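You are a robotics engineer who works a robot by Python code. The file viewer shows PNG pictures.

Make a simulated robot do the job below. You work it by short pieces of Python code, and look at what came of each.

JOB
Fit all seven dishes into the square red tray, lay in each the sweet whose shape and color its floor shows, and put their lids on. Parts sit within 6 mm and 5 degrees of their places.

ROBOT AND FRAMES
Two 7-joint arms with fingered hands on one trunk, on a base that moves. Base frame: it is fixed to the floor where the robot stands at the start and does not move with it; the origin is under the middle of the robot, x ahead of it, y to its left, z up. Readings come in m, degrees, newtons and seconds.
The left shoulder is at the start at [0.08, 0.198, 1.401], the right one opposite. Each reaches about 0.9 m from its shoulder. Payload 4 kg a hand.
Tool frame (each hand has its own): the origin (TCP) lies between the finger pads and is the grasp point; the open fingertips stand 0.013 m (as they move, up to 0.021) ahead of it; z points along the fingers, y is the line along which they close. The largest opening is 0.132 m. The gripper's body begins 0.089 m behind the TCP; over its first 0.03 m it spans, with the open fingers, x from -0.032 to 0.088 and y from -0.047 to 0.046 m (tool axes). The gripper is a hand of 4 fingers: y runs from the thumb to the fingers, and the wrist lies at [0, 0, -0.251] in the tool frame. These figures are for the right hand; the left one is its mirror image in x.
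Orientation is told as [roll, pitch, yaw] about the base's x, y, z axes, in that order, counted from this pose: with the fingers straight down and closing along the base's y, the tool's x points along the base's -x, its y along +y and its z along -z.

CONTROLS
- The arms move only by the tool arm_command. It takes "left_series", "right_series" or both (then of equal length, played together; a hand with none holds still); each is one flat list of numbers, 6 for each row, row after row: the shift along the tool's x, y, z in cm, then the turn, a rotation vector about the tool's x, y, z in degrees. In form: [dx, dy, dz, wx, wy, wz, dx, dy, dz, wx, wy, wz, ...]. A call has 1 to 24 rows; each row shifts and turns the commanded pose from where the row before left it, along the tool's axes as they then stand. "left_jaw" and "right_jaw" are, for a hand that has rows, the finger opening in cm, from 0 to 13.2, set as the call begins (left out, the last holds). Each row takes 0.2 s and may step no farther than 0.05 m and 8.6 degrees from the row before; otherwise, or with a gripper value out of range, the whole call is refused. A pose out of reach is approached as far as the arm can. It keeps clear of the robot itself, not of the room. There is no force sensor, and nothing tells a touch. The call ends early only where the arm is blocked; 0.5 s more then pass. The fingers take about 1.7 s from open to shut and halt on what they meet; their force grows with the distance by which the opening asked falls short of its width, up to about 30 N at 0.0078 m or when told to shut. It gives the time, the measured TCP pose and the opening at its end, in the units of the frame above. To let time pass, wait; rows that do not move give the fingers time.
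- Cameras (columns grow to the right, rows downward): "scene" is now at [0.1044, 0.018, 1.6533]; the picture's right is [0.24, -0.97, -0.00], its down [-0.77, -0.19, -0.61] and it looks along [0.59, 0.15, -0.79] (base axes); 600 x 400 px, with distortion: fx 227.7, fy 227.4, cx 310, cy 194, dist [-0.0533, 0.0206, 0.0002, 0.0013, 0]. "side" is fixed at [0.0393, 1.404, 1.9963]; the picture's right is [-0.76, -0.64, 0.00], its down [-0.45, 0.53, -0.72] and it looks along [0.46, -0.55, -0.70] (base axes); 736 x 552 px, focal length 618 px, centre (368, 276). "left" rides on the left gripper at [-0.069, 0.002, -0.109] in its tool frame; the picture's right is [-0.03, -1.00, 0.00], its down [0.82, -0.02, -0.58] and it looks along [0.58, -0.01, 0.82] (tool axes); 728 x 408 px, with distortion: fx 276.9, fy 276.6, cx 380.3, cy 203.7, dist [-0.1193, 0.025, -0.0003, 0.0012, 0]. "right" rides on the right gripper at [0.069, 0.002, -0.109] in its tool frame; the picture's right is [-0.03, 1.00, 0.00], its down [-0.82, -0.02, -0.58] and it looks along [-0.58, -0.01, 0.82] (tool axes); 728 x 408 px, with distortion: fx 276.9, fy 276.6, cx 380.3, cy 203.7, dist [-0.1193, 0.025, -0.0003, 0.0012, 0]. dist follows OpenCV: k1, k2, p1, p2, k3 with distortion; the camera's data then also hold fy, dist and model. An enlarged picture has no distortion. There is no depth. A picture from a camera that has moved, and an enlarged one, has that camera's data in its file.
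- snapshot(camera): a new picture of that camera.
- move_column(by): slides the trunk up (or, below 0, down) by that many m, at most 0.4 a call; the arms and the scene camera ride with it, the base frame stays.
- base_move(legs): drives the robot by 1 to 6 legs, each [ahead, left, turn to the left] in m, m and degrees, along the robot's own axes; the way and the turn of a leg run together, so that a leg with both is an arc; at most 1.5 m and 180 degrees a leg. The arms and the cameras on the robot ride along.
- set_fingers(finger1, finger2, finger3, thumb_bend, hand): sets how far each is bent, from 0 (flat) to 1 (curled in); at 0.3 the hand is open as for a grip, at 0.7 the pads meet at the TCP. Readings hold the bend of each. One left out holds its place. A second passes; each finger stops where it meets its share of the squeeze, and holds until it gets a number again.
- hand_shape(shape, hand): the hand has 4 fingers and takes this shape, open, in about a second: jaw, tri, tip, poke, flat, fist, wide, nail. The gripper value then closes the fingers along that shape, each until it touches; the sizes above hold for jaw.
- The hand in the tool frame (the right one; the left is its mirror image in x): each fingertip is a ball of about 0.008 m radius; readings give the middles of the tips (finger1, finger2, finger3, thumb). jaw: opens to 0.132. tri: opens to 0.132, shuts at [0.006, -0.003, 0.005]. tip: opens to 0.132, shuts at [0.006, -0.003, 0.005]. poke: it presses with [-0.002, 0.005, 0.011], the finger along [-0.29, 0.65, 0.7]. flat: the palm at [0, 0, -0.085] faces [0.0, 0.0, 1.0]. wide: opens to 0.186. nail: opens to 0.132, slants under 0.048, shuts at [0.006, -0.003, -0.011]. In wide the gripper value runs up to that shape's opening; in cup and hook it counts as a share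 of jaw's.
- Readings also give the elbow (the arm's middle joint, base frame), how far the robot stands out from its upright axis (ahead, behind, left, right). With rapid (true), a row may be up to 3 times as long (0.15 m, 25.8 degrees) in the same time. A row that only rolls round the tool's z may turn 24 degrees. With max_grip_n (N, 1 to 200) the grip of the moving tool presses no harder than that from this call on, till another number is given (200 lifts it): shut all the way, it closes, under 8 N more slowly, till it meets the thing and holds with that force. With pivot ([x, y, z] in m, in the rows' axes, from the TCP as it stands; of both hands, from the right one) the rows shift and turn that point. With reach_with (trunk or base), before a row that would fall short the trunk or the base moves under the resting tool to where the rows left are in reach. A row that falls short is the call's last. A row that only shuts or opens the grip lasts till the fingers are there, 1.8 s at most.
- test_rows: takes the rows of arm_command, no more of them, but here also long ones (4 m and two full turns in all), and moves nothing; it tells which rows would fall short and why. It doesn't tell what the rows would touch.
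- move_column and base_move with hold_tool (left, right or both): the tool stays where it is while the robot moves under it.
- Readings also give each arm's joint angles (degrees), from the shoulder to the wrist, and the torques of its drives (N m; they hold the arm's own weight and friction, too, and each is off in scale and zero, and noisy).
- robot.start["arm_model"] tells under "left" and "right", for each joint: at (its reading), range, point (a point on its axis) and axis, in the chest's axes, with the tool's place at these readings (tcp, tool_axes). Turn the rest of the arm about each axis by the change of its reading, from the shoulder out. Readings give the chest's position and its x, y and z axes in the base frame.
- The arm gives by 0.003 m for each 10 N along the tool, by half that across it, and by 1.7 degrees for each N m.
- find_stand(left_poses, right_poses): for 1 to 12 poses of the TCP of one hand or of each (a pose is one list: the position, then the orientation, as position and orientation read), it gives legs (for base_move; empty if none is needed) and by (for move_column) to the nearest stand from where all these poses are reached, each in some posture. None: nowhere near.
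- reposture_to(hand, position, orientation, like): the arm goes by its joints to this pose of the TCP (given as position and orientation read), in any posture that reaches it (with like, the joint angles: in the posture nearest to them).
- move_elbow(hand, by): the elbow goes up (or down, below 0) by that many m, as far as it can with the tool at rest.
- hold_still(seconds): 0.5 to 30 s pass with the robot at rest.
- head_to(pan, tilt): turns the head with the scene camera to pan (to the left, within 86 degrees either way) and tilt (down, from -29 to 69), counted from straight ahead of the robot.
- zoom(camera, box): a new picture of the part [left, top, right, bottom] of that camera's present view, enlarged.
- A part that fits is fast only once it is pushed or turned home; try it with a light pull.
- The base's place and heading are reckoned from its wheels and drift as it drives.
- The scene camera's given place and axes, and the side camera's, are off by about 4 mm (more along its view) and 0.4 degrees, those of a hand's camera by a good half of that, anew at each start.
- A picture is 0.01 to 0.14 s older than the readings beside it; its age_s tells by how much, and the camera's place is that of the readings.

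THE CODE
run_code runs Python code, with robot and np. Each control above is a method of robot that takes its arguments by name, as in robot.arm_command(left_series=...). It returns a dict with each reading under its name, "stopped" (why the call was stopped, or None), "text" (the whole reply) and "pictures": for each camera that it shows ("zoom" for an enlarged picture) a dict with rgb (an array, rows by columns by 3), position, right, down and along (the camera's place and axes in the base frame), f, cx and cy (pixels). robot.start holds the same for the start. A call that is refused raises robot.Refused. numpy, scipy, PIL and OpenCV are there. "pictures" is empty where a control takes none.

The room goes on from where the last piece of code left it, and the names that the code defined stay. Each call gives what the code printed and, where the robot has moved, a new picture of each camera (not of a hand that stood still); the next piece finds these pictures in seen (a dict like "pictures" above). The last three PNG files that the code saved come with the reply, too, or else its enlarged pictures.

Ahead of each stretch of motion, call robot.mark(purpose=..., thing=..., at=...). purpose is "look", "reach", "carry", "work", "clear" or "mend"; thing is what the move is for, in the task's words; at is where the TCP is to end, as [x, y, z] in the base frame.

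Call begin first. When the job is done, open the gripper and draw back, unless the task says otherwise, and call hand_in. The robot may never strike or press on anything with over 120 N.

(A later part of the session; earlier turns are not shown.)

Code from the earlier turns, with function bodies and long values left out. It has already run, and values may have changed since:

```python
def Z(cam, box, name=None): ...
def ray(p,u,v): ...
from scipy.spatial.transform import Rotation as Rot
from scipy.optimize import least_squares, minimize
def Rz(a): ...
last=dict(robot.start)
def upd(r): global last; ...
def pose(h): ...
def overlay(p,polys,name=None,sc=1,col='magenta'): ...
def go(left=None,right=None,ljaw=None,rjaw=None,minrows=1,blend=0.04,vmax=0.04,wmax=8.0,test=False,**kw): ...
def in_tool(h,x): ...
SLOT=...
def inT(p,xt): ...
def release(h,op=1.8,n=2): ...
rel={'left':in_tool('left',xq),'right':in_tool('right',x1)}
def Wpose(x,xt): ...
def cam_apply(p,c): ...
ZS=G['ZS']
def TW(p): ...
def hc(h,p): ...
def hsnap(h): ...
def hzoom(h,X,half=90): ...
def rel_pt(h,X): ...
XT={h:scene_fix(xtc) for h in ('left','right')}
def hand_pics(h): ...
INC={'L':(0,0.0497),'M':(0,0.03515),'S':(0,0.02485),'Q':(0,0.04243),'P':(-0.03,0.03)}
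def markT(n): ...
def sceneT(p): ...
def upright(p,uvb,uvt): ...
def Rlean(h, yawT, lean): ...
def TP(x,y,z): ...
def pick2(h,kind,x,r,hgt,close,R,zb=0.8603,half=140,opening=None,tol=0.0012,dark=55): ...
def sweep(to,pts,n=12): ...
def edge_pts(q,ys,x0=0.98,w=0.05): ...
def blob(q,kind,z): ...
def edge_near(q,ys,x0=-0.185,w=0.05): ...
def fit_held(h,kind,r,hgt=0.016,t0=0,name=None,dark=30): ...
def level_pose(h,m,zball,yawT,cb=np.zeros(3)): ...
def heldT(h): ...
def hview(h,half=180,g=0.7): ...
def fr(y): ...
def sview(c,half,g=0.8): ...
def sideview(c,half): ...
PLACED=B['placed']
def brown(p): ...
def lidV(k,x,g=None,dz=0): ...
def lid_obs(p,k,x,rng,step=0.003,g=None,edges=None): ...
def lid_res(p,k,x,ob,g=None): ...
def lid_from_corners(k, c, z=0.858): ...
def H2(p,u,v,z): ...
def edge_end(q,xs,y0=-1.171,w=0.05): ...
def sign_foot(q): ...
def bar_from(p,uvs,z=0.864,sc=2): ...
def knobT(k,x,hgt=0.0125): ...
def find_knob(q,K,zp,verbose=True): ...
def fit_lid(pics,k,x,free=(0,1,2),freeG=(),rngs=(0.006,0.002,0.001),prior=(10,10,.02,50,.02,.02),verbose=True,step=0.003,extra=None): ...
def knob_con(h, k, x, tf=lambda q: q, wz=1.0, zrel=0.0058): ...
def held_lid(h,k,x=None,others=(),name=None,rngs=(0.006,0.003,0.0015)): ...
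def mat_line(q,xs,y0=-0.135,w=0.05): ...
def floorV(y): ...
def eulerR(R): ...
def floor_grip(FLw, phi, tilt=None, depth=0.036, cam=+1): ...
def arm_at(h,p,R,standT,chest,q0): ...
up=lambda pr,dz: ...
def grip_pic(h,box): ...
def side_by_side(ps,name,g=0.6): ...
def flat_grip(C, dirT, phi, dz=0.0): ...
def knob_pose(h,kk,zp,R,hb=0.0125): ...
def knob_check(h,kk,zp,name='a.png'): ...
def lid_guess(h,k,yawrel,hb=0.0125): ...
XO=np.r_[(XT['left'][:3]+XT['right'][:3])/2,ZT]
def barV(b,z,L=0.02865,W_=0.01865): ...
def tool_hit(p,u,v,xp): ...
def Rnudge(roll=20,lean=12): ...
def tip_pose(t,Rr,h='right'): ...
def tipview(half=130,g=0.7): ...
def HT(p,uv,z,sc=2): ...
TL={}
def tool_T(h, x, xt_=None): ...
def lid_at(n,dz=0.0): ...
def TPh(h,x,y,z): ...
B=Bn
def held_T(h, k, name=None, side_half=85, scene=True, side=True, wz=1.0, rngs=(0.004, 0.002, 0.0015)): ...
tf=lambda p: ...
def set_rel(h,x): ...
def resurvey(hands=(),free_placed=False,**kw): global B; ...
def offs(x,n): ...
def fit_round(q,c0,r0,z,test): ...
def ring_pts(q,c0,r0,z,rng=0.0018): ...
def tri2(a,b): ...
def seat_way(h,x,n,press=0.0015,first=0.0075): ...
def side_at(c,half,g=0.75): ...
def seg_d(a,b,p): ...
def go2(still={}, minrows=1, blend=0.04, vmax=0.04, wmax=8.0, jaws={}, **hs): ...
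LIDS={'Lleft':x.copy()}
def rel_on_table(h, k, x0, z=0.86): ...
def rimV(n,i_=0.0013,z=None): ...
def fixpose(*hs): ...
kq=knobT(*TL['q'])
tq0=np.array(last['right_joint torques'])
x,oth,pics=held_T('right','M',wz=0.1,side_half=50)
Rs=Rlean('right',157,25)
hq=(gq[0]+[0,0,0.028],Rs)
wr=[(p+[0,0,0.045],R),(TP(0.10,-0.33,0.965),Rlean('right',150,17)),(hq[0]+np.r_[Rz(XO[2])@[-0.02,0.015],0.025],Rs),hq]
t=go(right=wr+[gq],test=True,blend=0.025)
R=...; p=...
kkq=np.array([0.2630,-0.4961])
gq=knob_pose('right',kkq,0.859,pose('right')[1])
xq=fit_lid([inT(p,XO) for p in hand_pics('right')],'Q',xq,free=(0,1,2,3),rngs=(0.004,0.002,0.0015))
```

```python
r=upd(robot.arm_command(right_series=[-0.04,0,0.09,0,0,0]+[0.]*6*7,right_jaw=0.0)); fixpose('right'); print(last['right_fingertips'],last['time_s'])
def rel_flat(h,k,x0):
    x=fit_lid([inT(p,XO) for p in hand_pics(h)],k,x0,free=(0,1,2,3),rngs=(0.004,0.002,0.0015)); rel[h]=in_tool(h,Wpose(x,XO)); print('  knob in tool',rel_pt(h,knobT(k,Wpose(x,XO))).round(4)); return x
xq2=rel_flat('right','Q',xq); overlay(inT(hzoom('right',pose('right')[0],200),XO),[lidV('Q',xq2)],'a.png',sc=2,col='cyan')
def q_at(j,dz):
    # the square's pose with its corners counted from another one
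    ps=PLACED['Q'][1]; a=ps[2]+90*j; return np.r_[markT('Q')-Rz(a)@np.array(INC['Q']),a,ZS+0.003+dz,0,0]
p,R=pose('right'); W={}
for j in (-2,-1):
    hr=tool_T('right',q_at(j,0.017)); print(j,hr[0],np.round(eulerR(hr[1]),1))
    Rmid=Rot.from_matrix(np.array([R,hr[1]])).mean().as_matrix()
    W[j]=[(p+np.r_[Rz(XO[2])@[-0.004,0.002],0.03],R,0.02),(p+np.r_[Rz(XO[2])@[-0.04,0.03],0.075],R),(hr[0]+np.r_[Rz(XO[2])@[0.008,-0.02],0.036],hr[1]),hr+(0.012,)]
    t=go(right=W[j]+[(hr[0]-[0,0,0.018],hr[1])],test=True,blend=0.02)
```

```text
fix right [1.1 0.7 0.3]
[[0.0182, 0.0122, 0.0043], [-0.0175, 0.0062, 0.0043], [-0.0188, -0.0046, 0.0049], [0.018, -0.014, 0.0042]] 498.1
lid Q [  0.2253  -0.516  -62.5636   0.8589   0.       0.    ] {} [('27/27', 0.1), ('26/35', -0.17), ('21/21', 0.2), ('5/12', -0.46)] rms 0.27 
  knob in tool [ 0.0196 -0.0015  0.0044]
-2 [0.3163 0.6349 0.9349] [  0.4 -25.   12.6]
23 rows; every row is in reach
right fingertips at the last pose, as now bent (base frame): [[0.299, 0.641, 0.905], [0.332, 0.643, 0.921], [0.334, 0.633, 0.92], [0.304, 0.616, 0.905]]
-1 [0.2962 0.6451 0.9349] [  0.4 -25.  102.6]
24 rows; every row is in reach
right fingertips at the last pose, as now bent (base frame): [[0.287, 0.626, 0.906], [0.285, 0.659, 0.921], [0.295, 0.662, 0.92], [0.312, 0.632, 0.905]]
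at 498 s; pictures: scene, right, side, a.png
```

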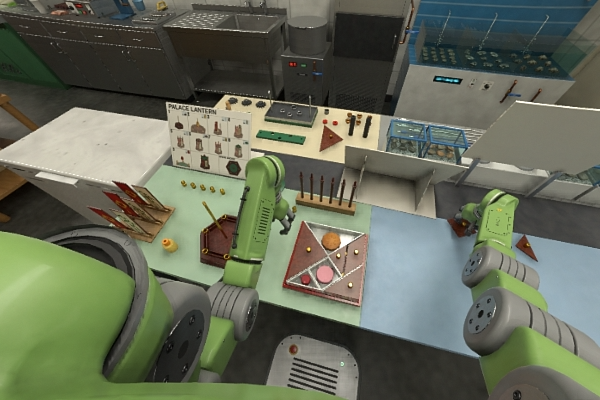

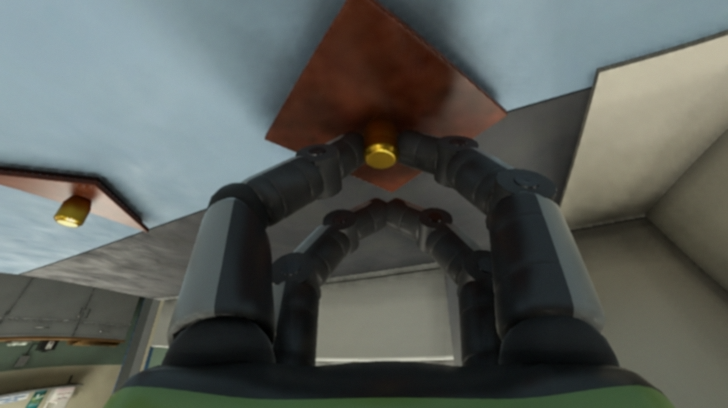

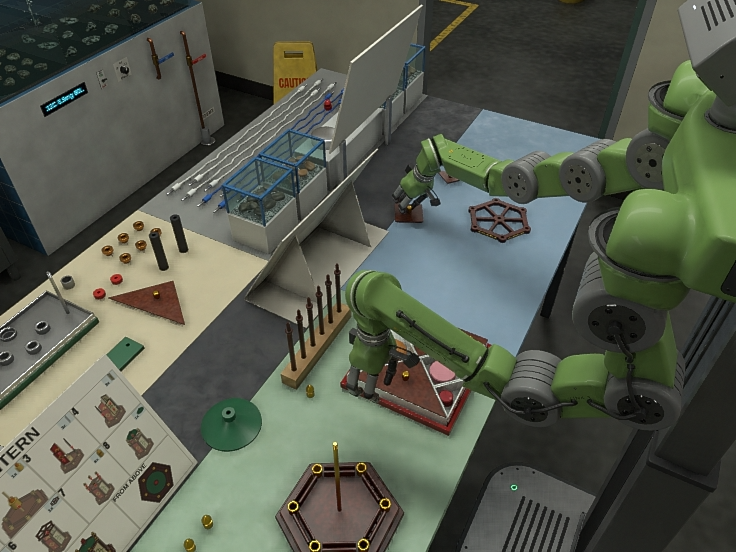

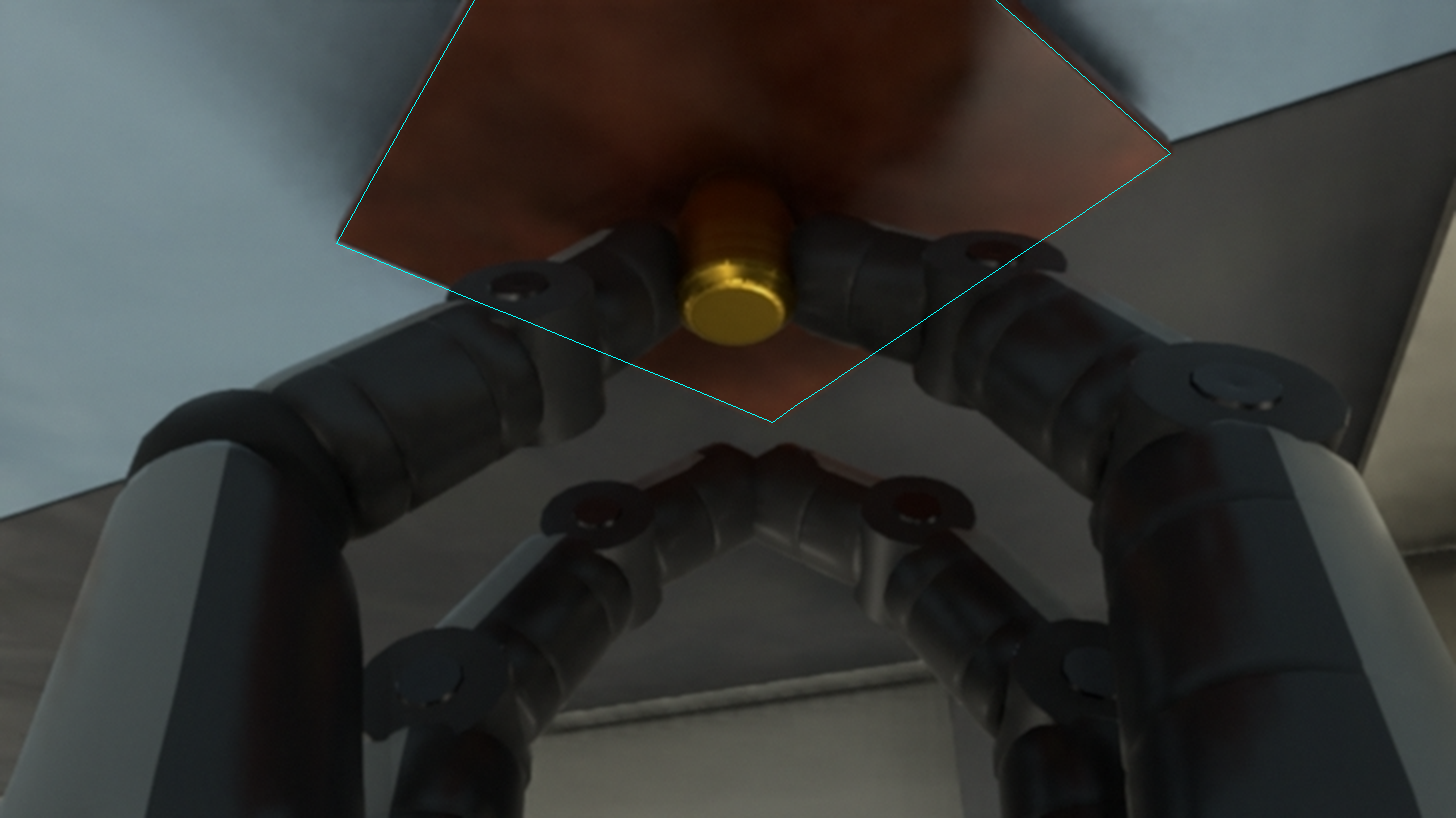

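```python
wr=W[-1]
robot.mark(purpose='carry',thing='square lid',at=[float(v) for v in wr[-1][0]])
go2(right=wr,blend=0.02); fixpose('right'); print(last['right_fingertips'])
PLACED['Q']=('Q',q_at(-1,0)[:3]); SLOT['Q']=('Q',(-0.09+0.0,-0.03,45)) if False else ('Q',tuple(np.r_[np.array([-0.06,0])-Rz(45)@np.array(INC['Q']),45]))
print(PLACED['Q'],SLOT['Q'])
resurvey(('right',))
x,oth,pics=held_T('right','Q',wz=0.1,side_half=50); print('off',offs(x,'Q'))
for p,n in zip([oth[0],hview('right',260),oth[1]],['a.png','b.png','c.png']): overlay(p,[lidV('Q',x),rimV('Q')],n,sc=2,col='cyan')
```

```text
right 24 rows; at [0.296  0.6424 0.9354] [0.5, -24.9, 102.8] err mm [-0.2 -2.7  0.5] gap 0.0088 tips [ 12.2   7.   -2.1 -14. ] q [-28, -17, 26, 104, 160, 120, -2]
 fix right [-0.5  0.3 -0.2]
[[0.0182, 0.0122, 0.0043], [-0.0186, 0.007, 0.005], [-0.0178, -0.0021, 0.0052], [0.018, -0.014, 0.0042]]
('Q', array([-0.0296, -0.0301, 44.9513])) ('Q', (np.float64(-0.029997459274254786), np.float64(-0.030002540725745215), np.float64(45.0)))
  side [-0.15  0.36  0.31  0.02 -0.04 -0.06] edge 9/9, Lfar 10/12, M 1/6, Q 24/25, Si 0/1, P 0/1, Sb 39/41
  scene [-2.84 -0.67 -5.25  0.08 -0.32 -0.01] edge 71/73, Lfar 82/83, M 1/1, Q 2/5, Si 1/2, Lleft 0/5, P 2/8, Sb 40/41
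  right [-0.26 -0.28 -1.81  0.45 -0.17  0.03] edge 11/21, Lfar 79/90, Q 16/19, Si 8/10, Lleft 32/40, Sb 29/30
  Lfar off mm/deg [0.46 2.15 0.17]
  M off mm/deg [-1.   -1.1  -0.35]
  Q off mm/deg [ 0.44 -0.07 -0.05]
  Si off mm/deg [ 1.08  2.58 -0.11]
  Lleft off mm/deg [ 0.02 -0.13  0.18]
  P off mm/deg [-0.16 -0.42  0.33]
  Sb off mm/deg [ 0.88 -1.18  0.41]
lid Q [-0.0318 -0.0321 43.8518  0.9061  3.883  -0.5841] {} [('23/26', 0.01), ('11/15', -0.19), ('13/16', 0.08), ('13/23', -0.03)] rms 0.32 [-0.3  0.1  0.  -0.2]
  expected [-0.0306 -0.0303 45.7056  0.9075  0.0077  0.1348]
    [(15, 0.08), (13, 0.14)]
    [(16, -0.21)]
off [-2.22 -2.   -1.1  13.63  3.88 -0.58]
at 504 s; pictures: scene, right, side, a.png, b.png, c.png
```

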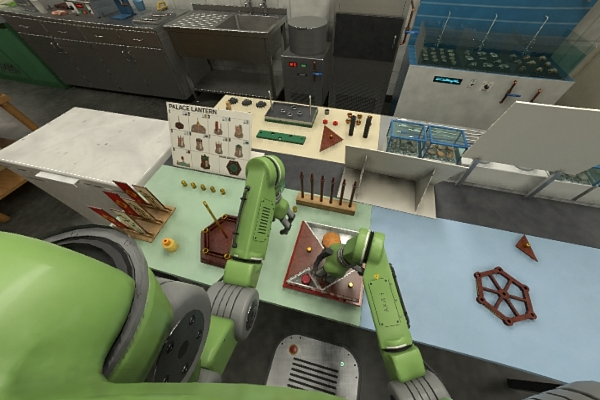

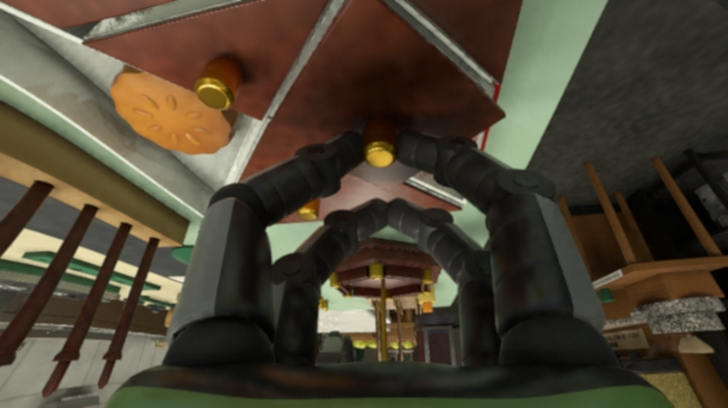

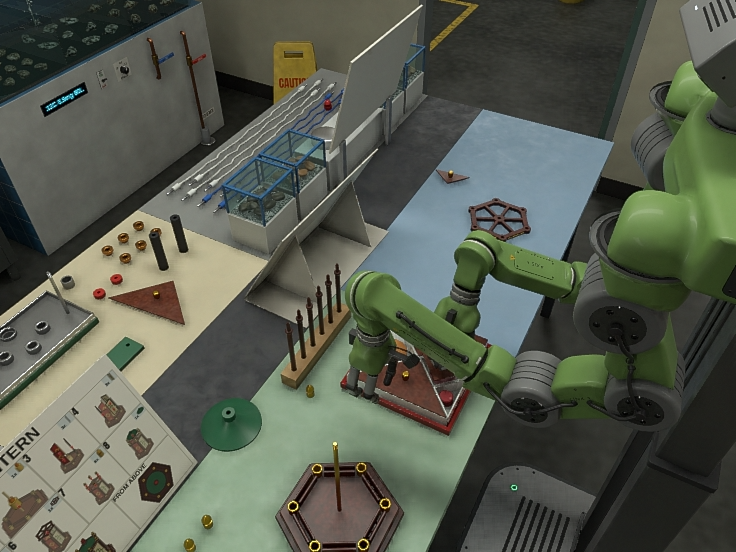

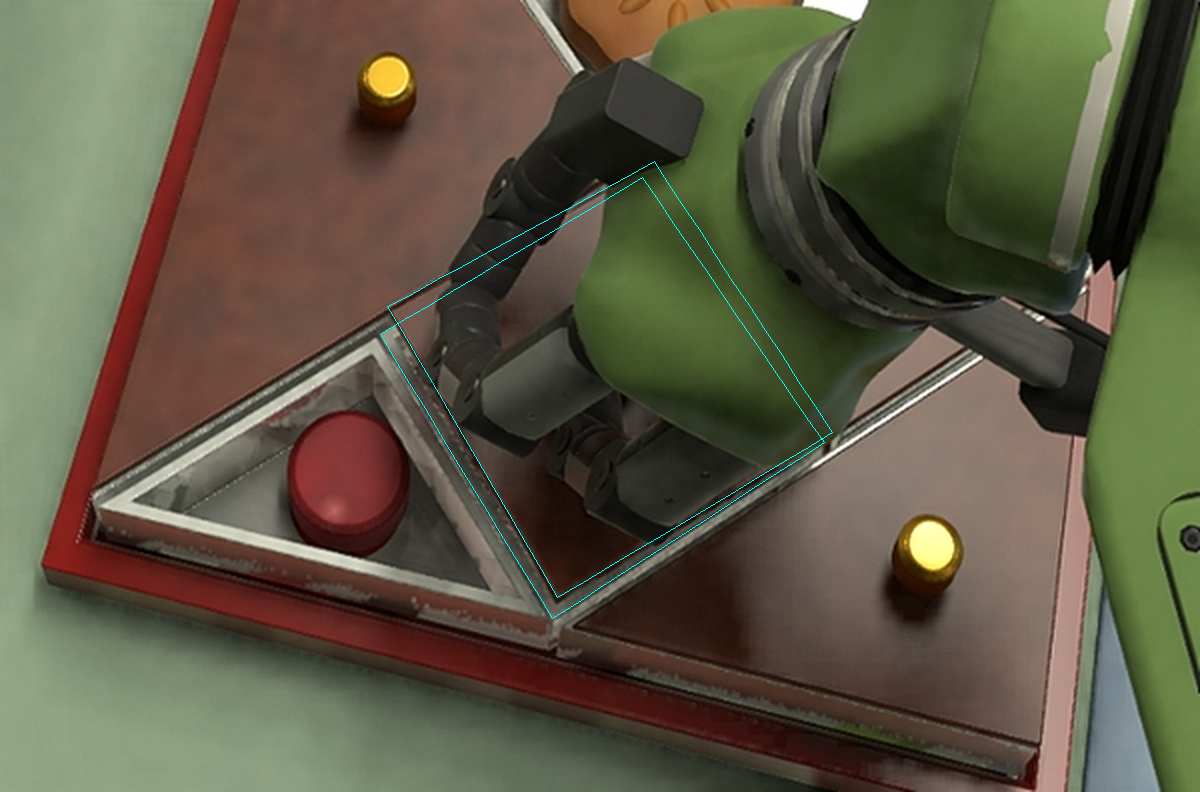

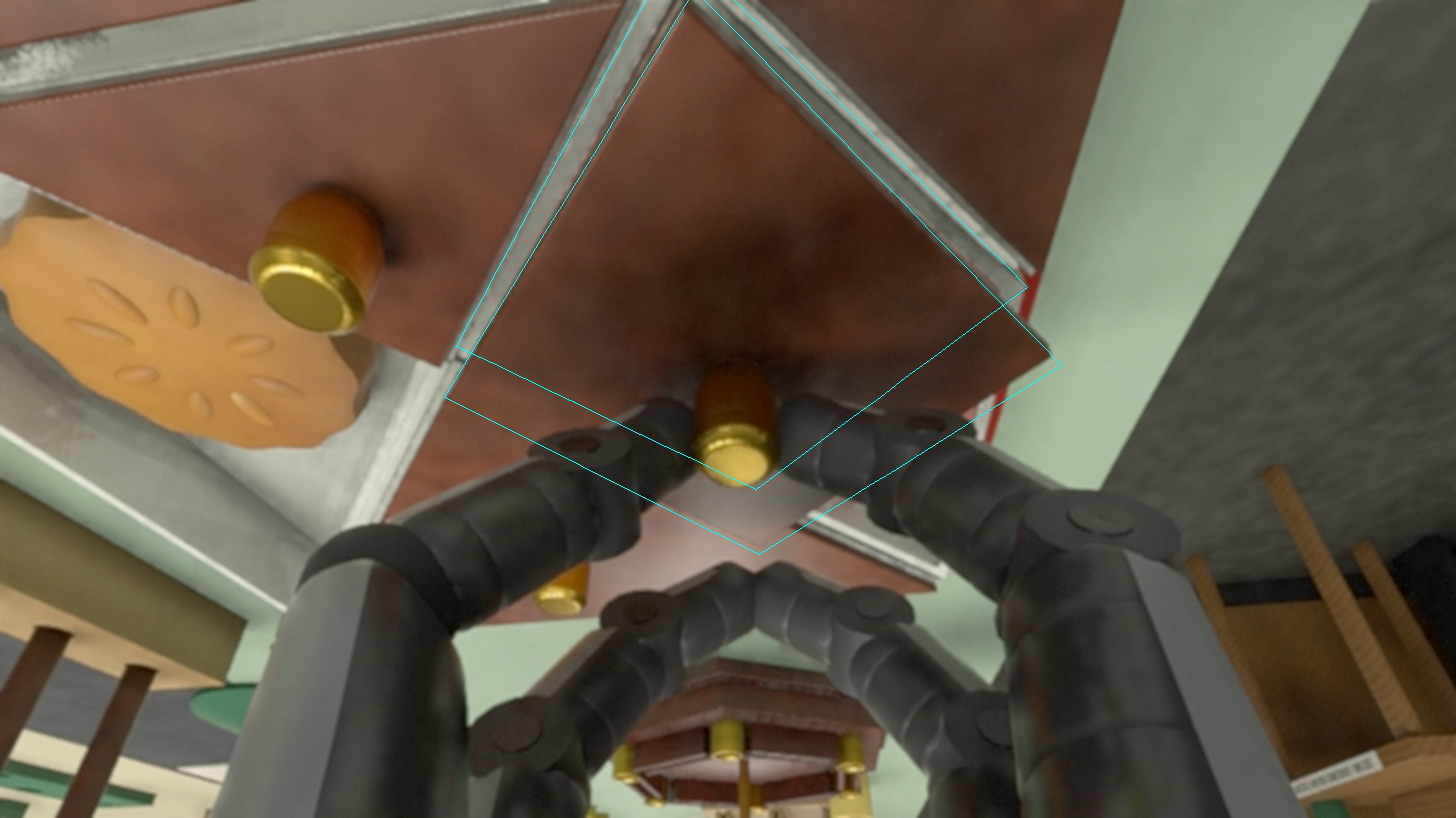

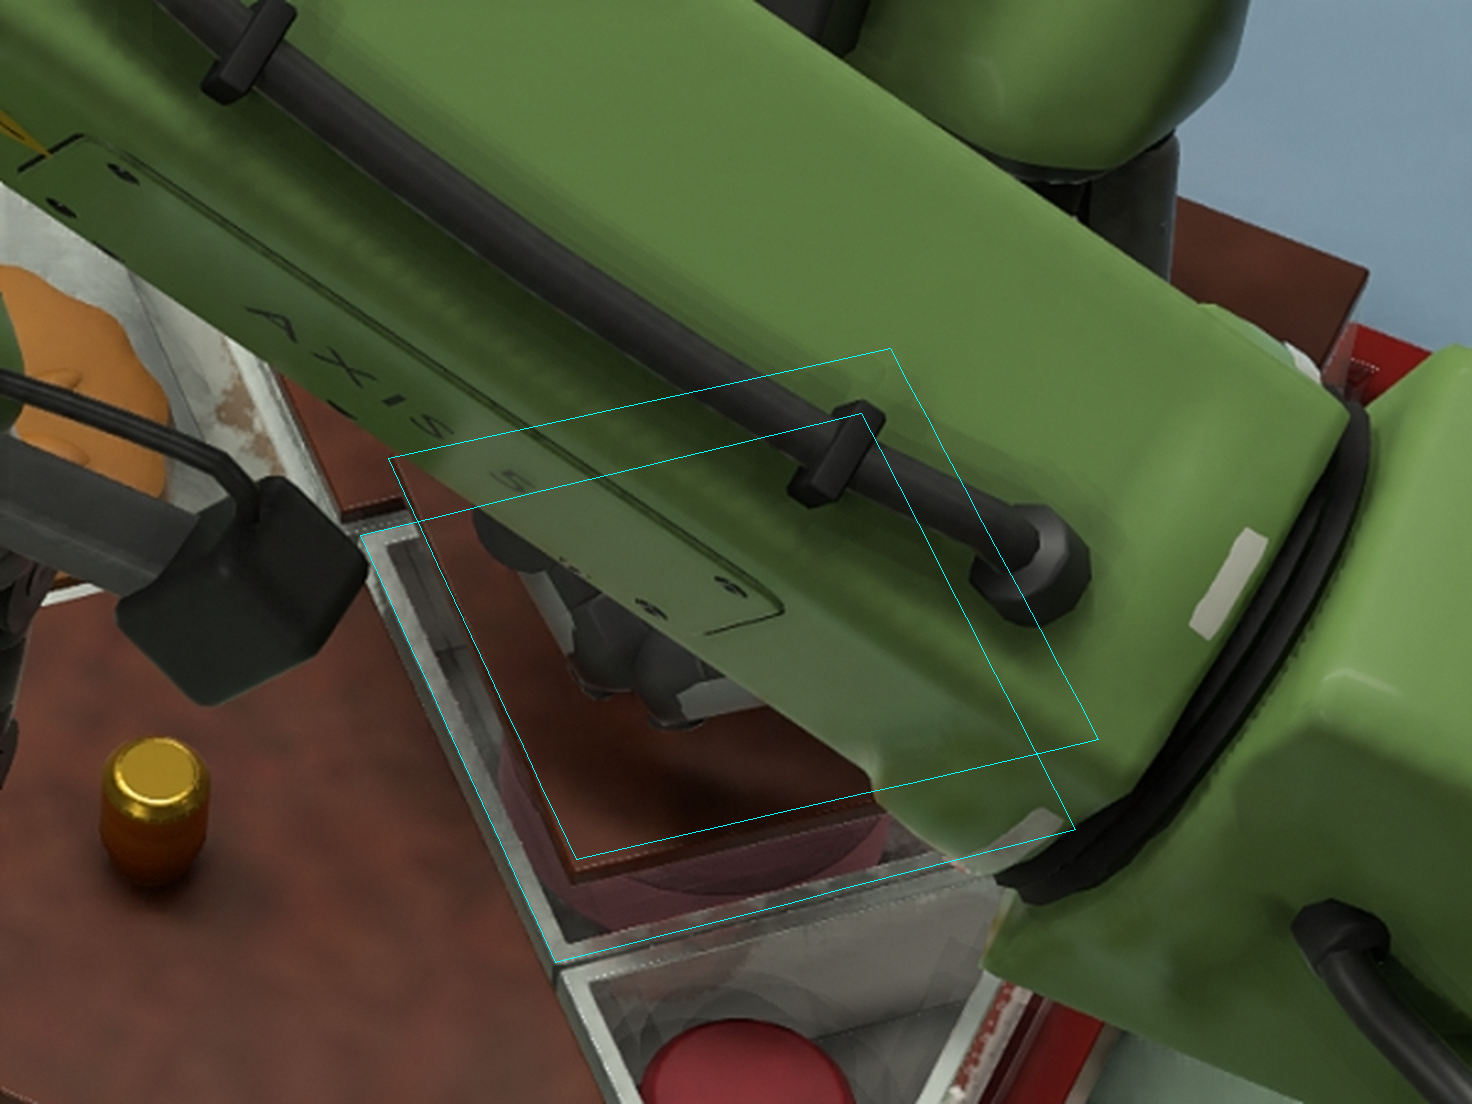

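```python
c=B['cams']['right']; tf=lambda p:cam_apply(inT(p,XT['right']),c)
def gam(p,g=0.55): p=dict(p); p['rgb']=(255*(p['rgb']/255.)**g).astype(np.uint8); return p
pa=gam(tf(hc('right',Z('right',[220,0,580,202])))); overlay(pa,[],'a.png',sc=2)
pb=sview((-0.075,0.02),24,0.6); overlay(pb,[],'b.png',sc=2)
pc=side_at((-0.05,0.03,0.90),30,0.6); overlay(pc,[],'c.png',sc=2)
```

```text
at 504 s; pictures: a.png, b.png, c.png
```

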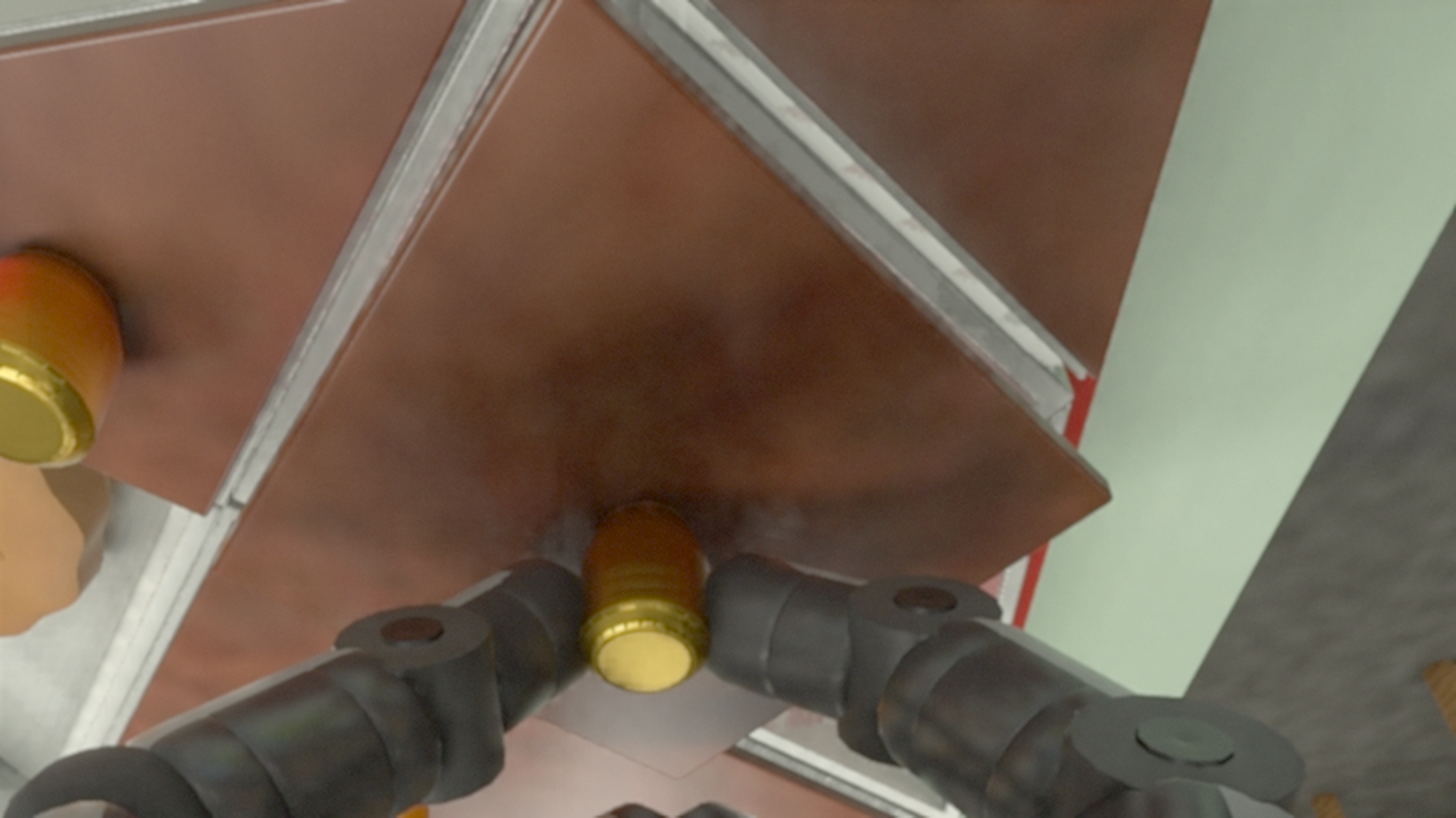

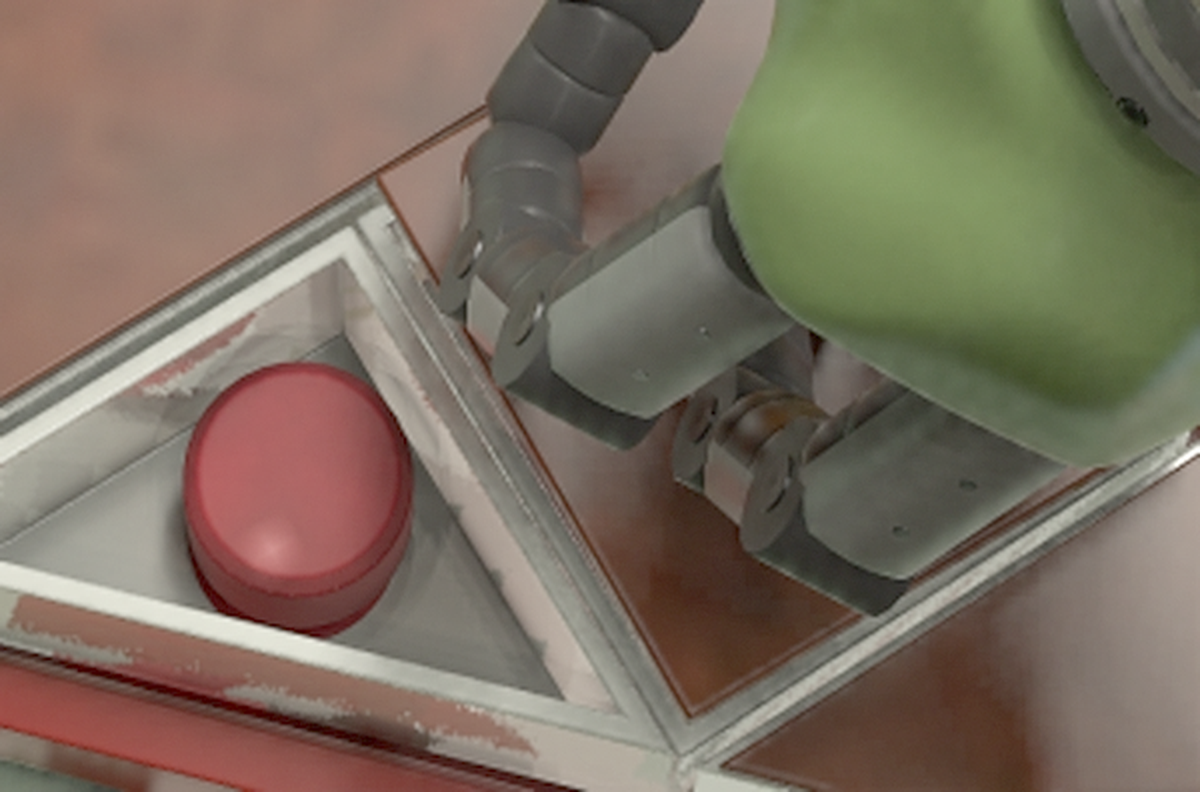

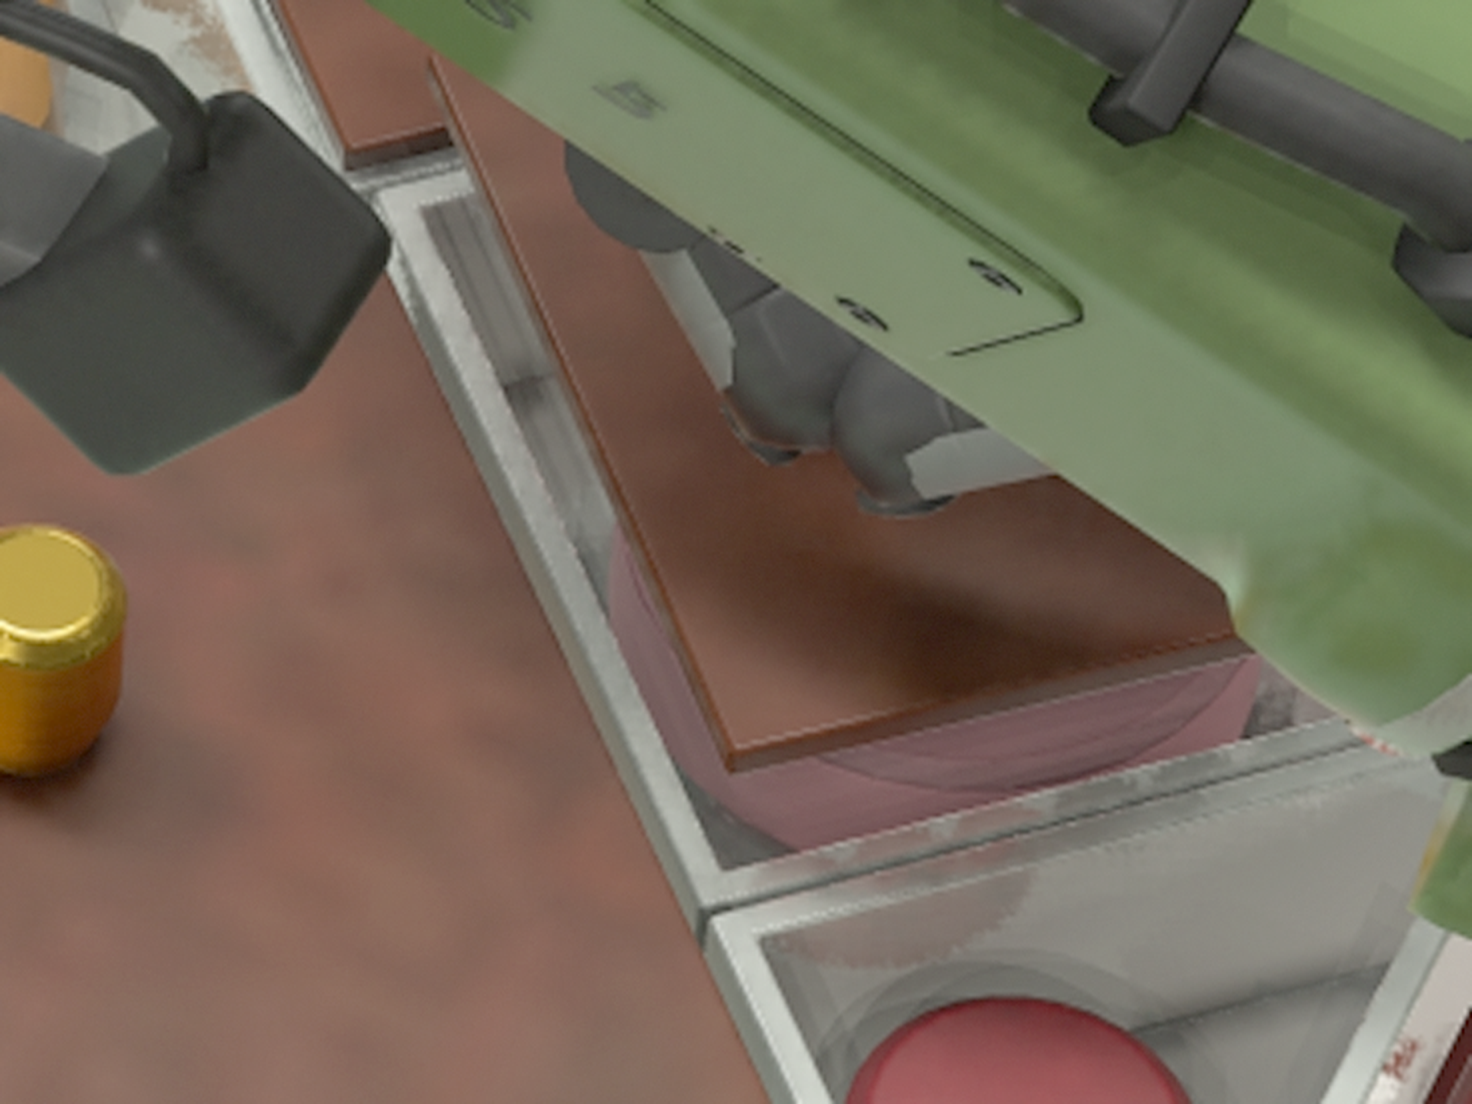

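```python
def fit_marks(k,x,pts,lines,sc=2,verbose=True):
    V0=lidV(k,x)
    near=lambda c:int(np.argmin(np.linalg.norm(V0[:,:2]-c,axis=1)))
    def f(y):
        V=lidV(k,y/[1e3,1e3,1,1e3,1,1]); r=[]
        for p,c,(u,v) in pts:
            o,d=ray(p,u/sc-0.25,v/sc-0.25); w=V[near(c)]-o; r+=list((w-(w@d)*d)*1e3)
        for p,c1,c2,(u,v) in lines:
            o,d=ray(p,u/sc-0.25,v/sc-0.25); a,b=V[near(c1)],V[near(c2)]; m=np.cross(b-a,d); r.append((a-o)@m/np.linalg.norm(m)*1e3)
        return np.array(r)
    s=least_squares(f,np.array(x)*[1e3,1e3,1,1e3,1,1],loss='soft_l1',f_scale=0.3)
    if verbose: print('res',s.fun.round(1))
    return s.x/[1e3,1e3,1,1e3,1,1]
A_,B_,C_,D_=(0,0),(-0.06,0.06),(-0.12,0),(-0.06,-0.06)
x=fit_marks('Q',lid_at('Q',0.015),[(pa,C_,(1110,496)),(pa,B_,(680,778)),(pb,C_,(688,706)),(pb,B_,(382,174)),(pc,B_,(733,750)),(pc,A_,(434,54))],
 [(pa,A_,D_,(556,12)),(pa,A_,D_,(370,312)),(pa,D_,C_,(600,14)),(pa,D_,C_,(850,250)),(pa,A_,B_,(540,718)),(pb,A_,B_,(486,117)),(pb,C_,D_,(850,622)),(pc,B_,C_,(1225,633))])
print('off',offs(x,'Q'),'knob off',((knobT('Q',x,0)[:2]-markT('Q'))*1e3).round(2),knobT('Q',x,0)[2]-ZS-0.003)
for p,n in zip([pa,pb,pc],['a.png','b.png','c.png']): overlay(p,[lidV('Q',x),rimV('Q')]+[lidV(PLACED[m][0],lid_at(m,0.0006)) for m in LIDS],n,sc=2,col='cyan')
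```

```text
res [-0.9  0.1  0.6  0.4 -0.1 -0.1 -1.  -0.8 -0.3 -0.5  1.3 -0.1 -0.1  0.2 -0.2  1.6  0.   0.4  0.3  0.3  0.4  0.4 -0.1 -0.9  0.6 -0. ]
off [-1.52 -1.91 -0.79 16.88 -0.21  0.34] knob off [-1.1 -1.5] 0.016727482729238744
at 504 s; pictures: a.png, b.png, c.png
```

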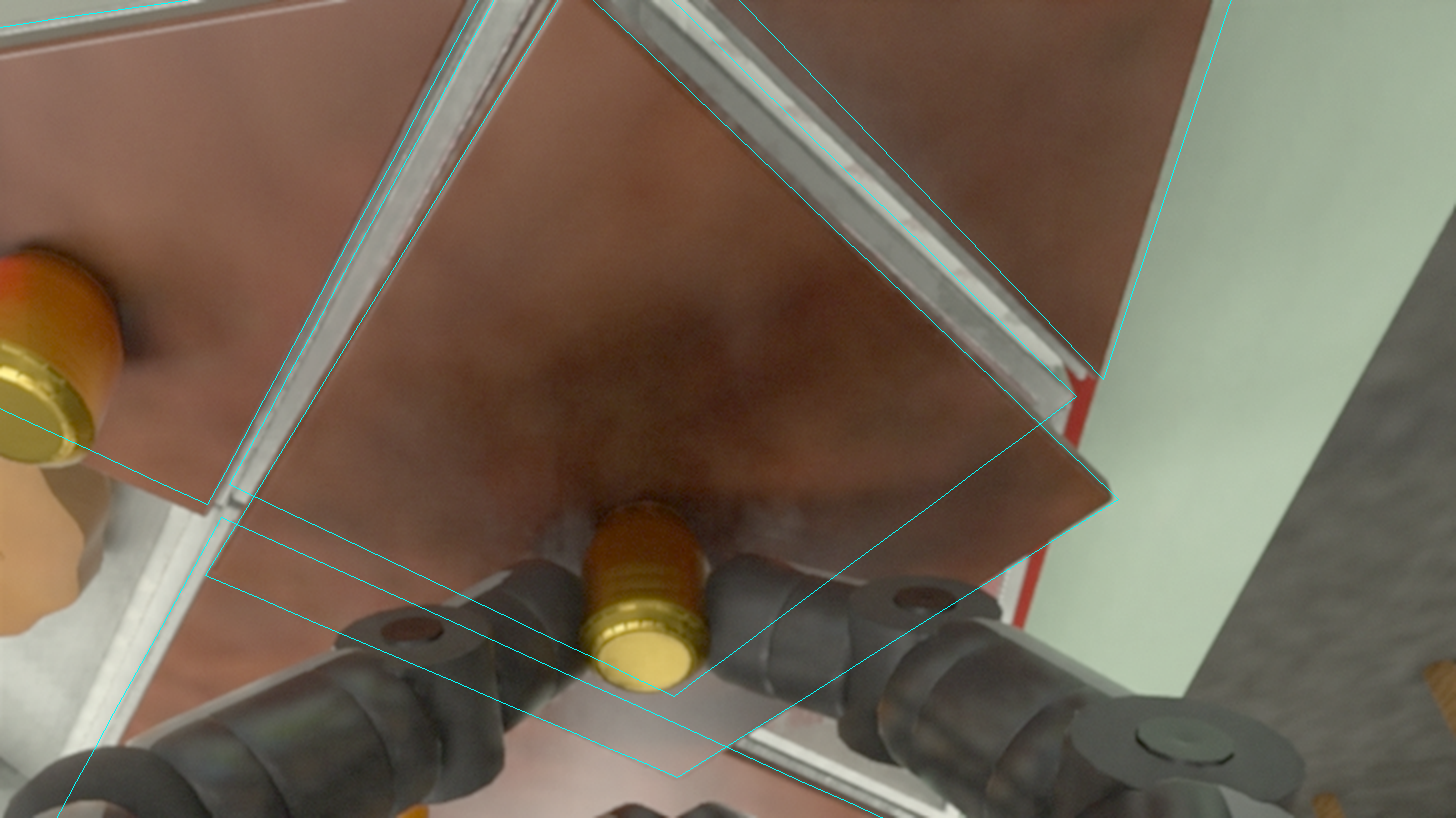

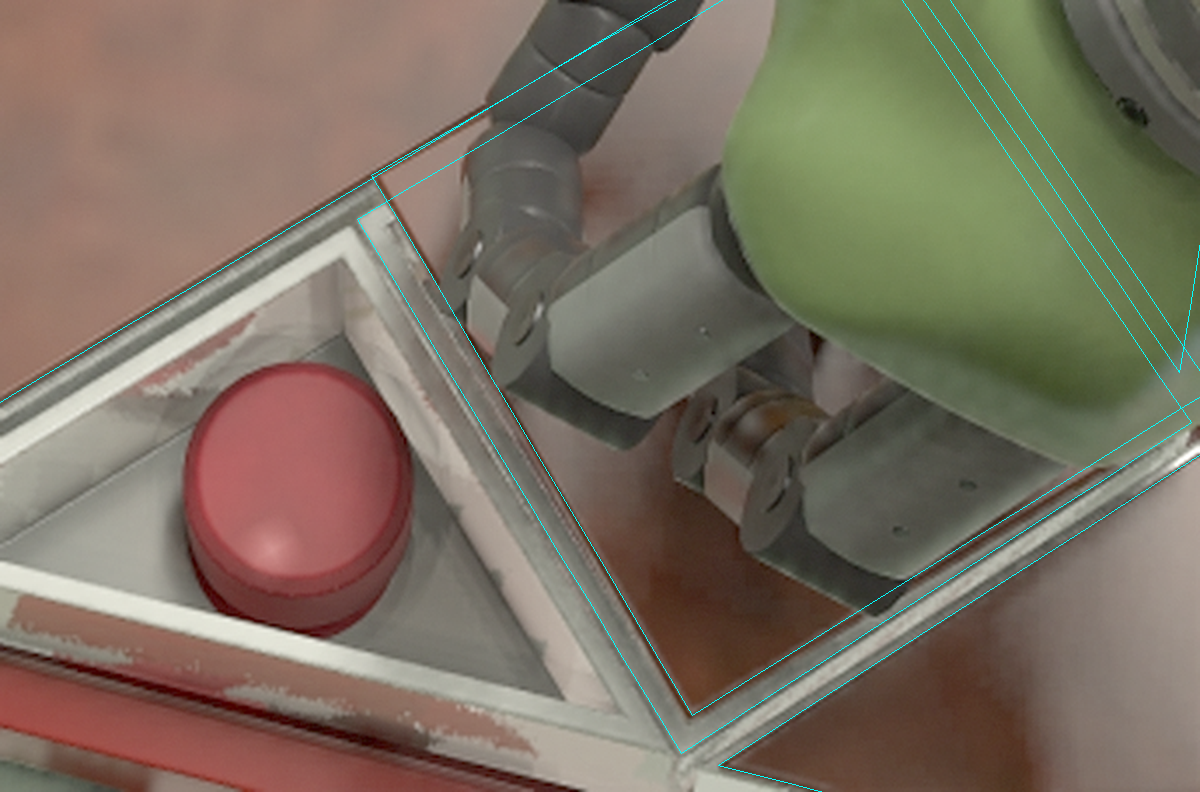

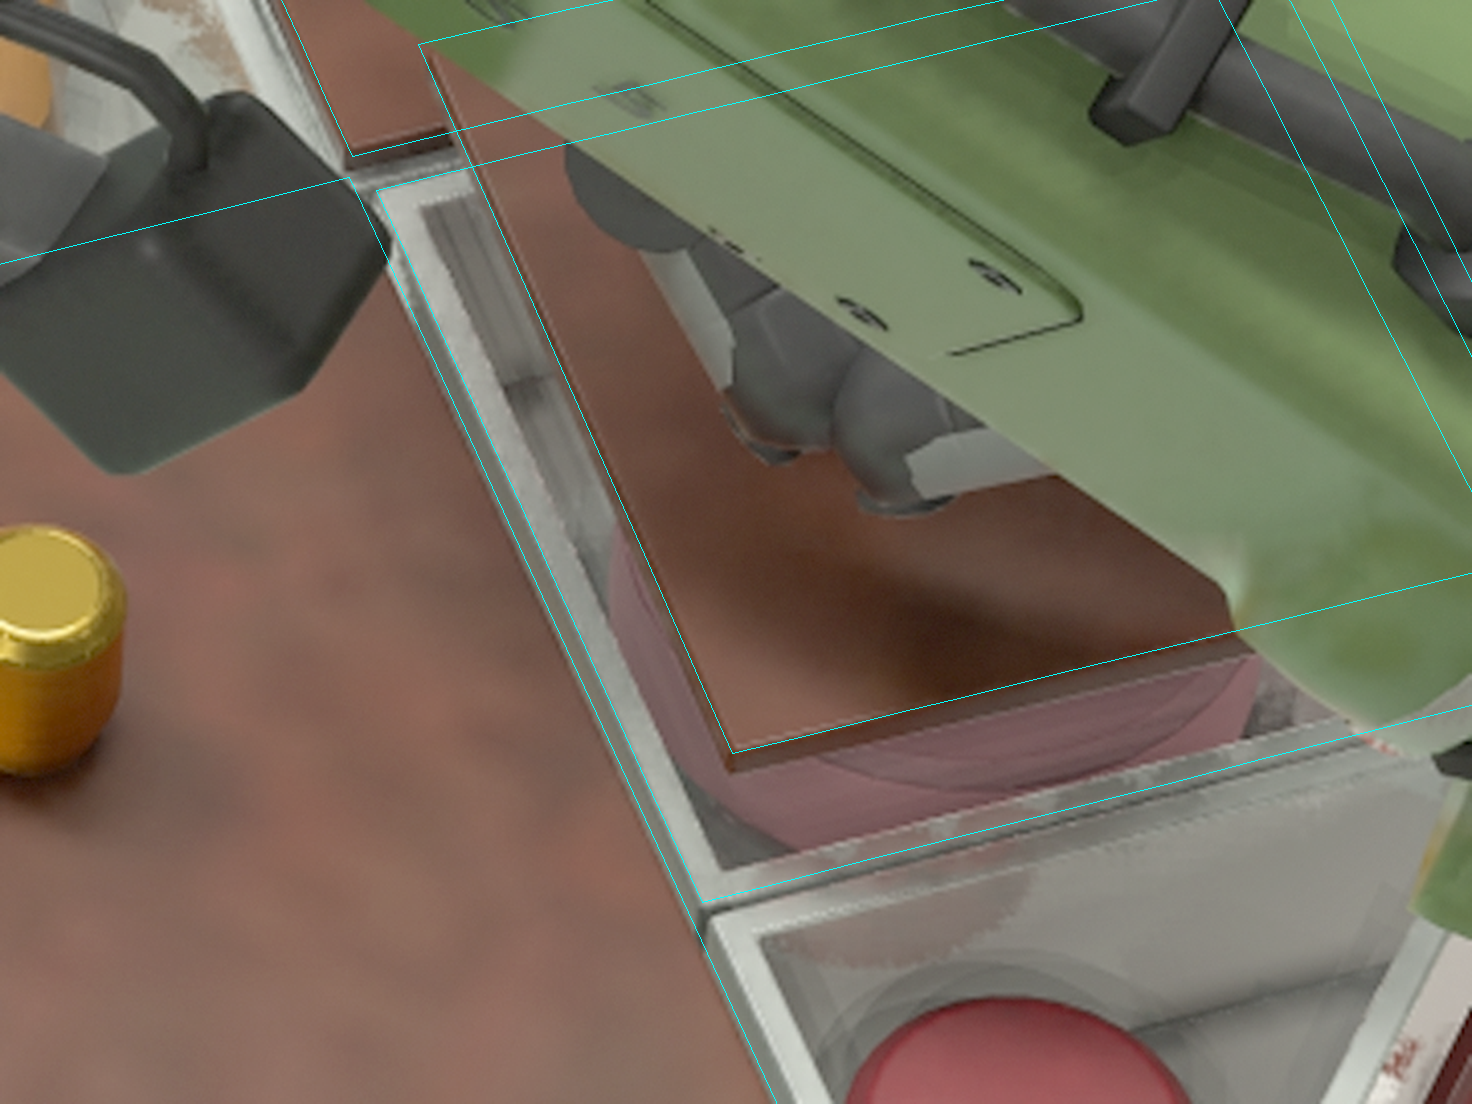

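```python
x[1]-=0.0004; x[4]=x[5]=0; x[3]=ZS+0.003+0.0167
set_rel('right',x); wr=seat_way('right',x,'Q',press=0.001,first=0.009); print([(w[0]-pose('right')[0]).round(4) for w in wr])
tq0=np.array(last['right_joint torques'])
robot.mark(purpose='carry',thing='square lid',at=[float(v) for v in wr[-1][0]])
go2(right=wr,blend=0.002)
print('torque change',(np.array(last['right_joint torques'])-tq0).round(1)); fixpose('right')
resurvey((),verbose=False)
pa=gam(hc('right',Z('right',[220,0,580,202]))); overlay(pa,[],'a.png',sc=2)
pb=sview((-0.075,0.02),24,0.6); overlay(pb,[lidV('Q',lid_at('Q',0.0006))],'b.png',sc=2,col='cyan')
pc=side_at((-0.05,0.03,0.90),30,0.6); overlay(pc,[lidV('Q',lid_at('Q',0.0006))],'c.png',sc=2,col='cyan')
```

```text
[array([ 0.0002,  0.0021, -0.0077]), array([ 0.0002,  0.0021, -0.0177])]
right 7 rows; at [0.2964 0.6453 0.9194] [0.5, -24.7, 103.3] err mm [0.7 0.5 1.9] gap 0.0094 tips [ 10.6   5.3  -2.1 -13. ] q [-28, -16, 24, 102, 162, 117, -1]
torque change [-0.1 -0.9 -2.2 -1.6 -0.8 -0.2  0. ]
 fix right [ 0.4  1.2 -0.6]
at 506 s; pictures: scene, right, side, a.png, b.png, c.png
```

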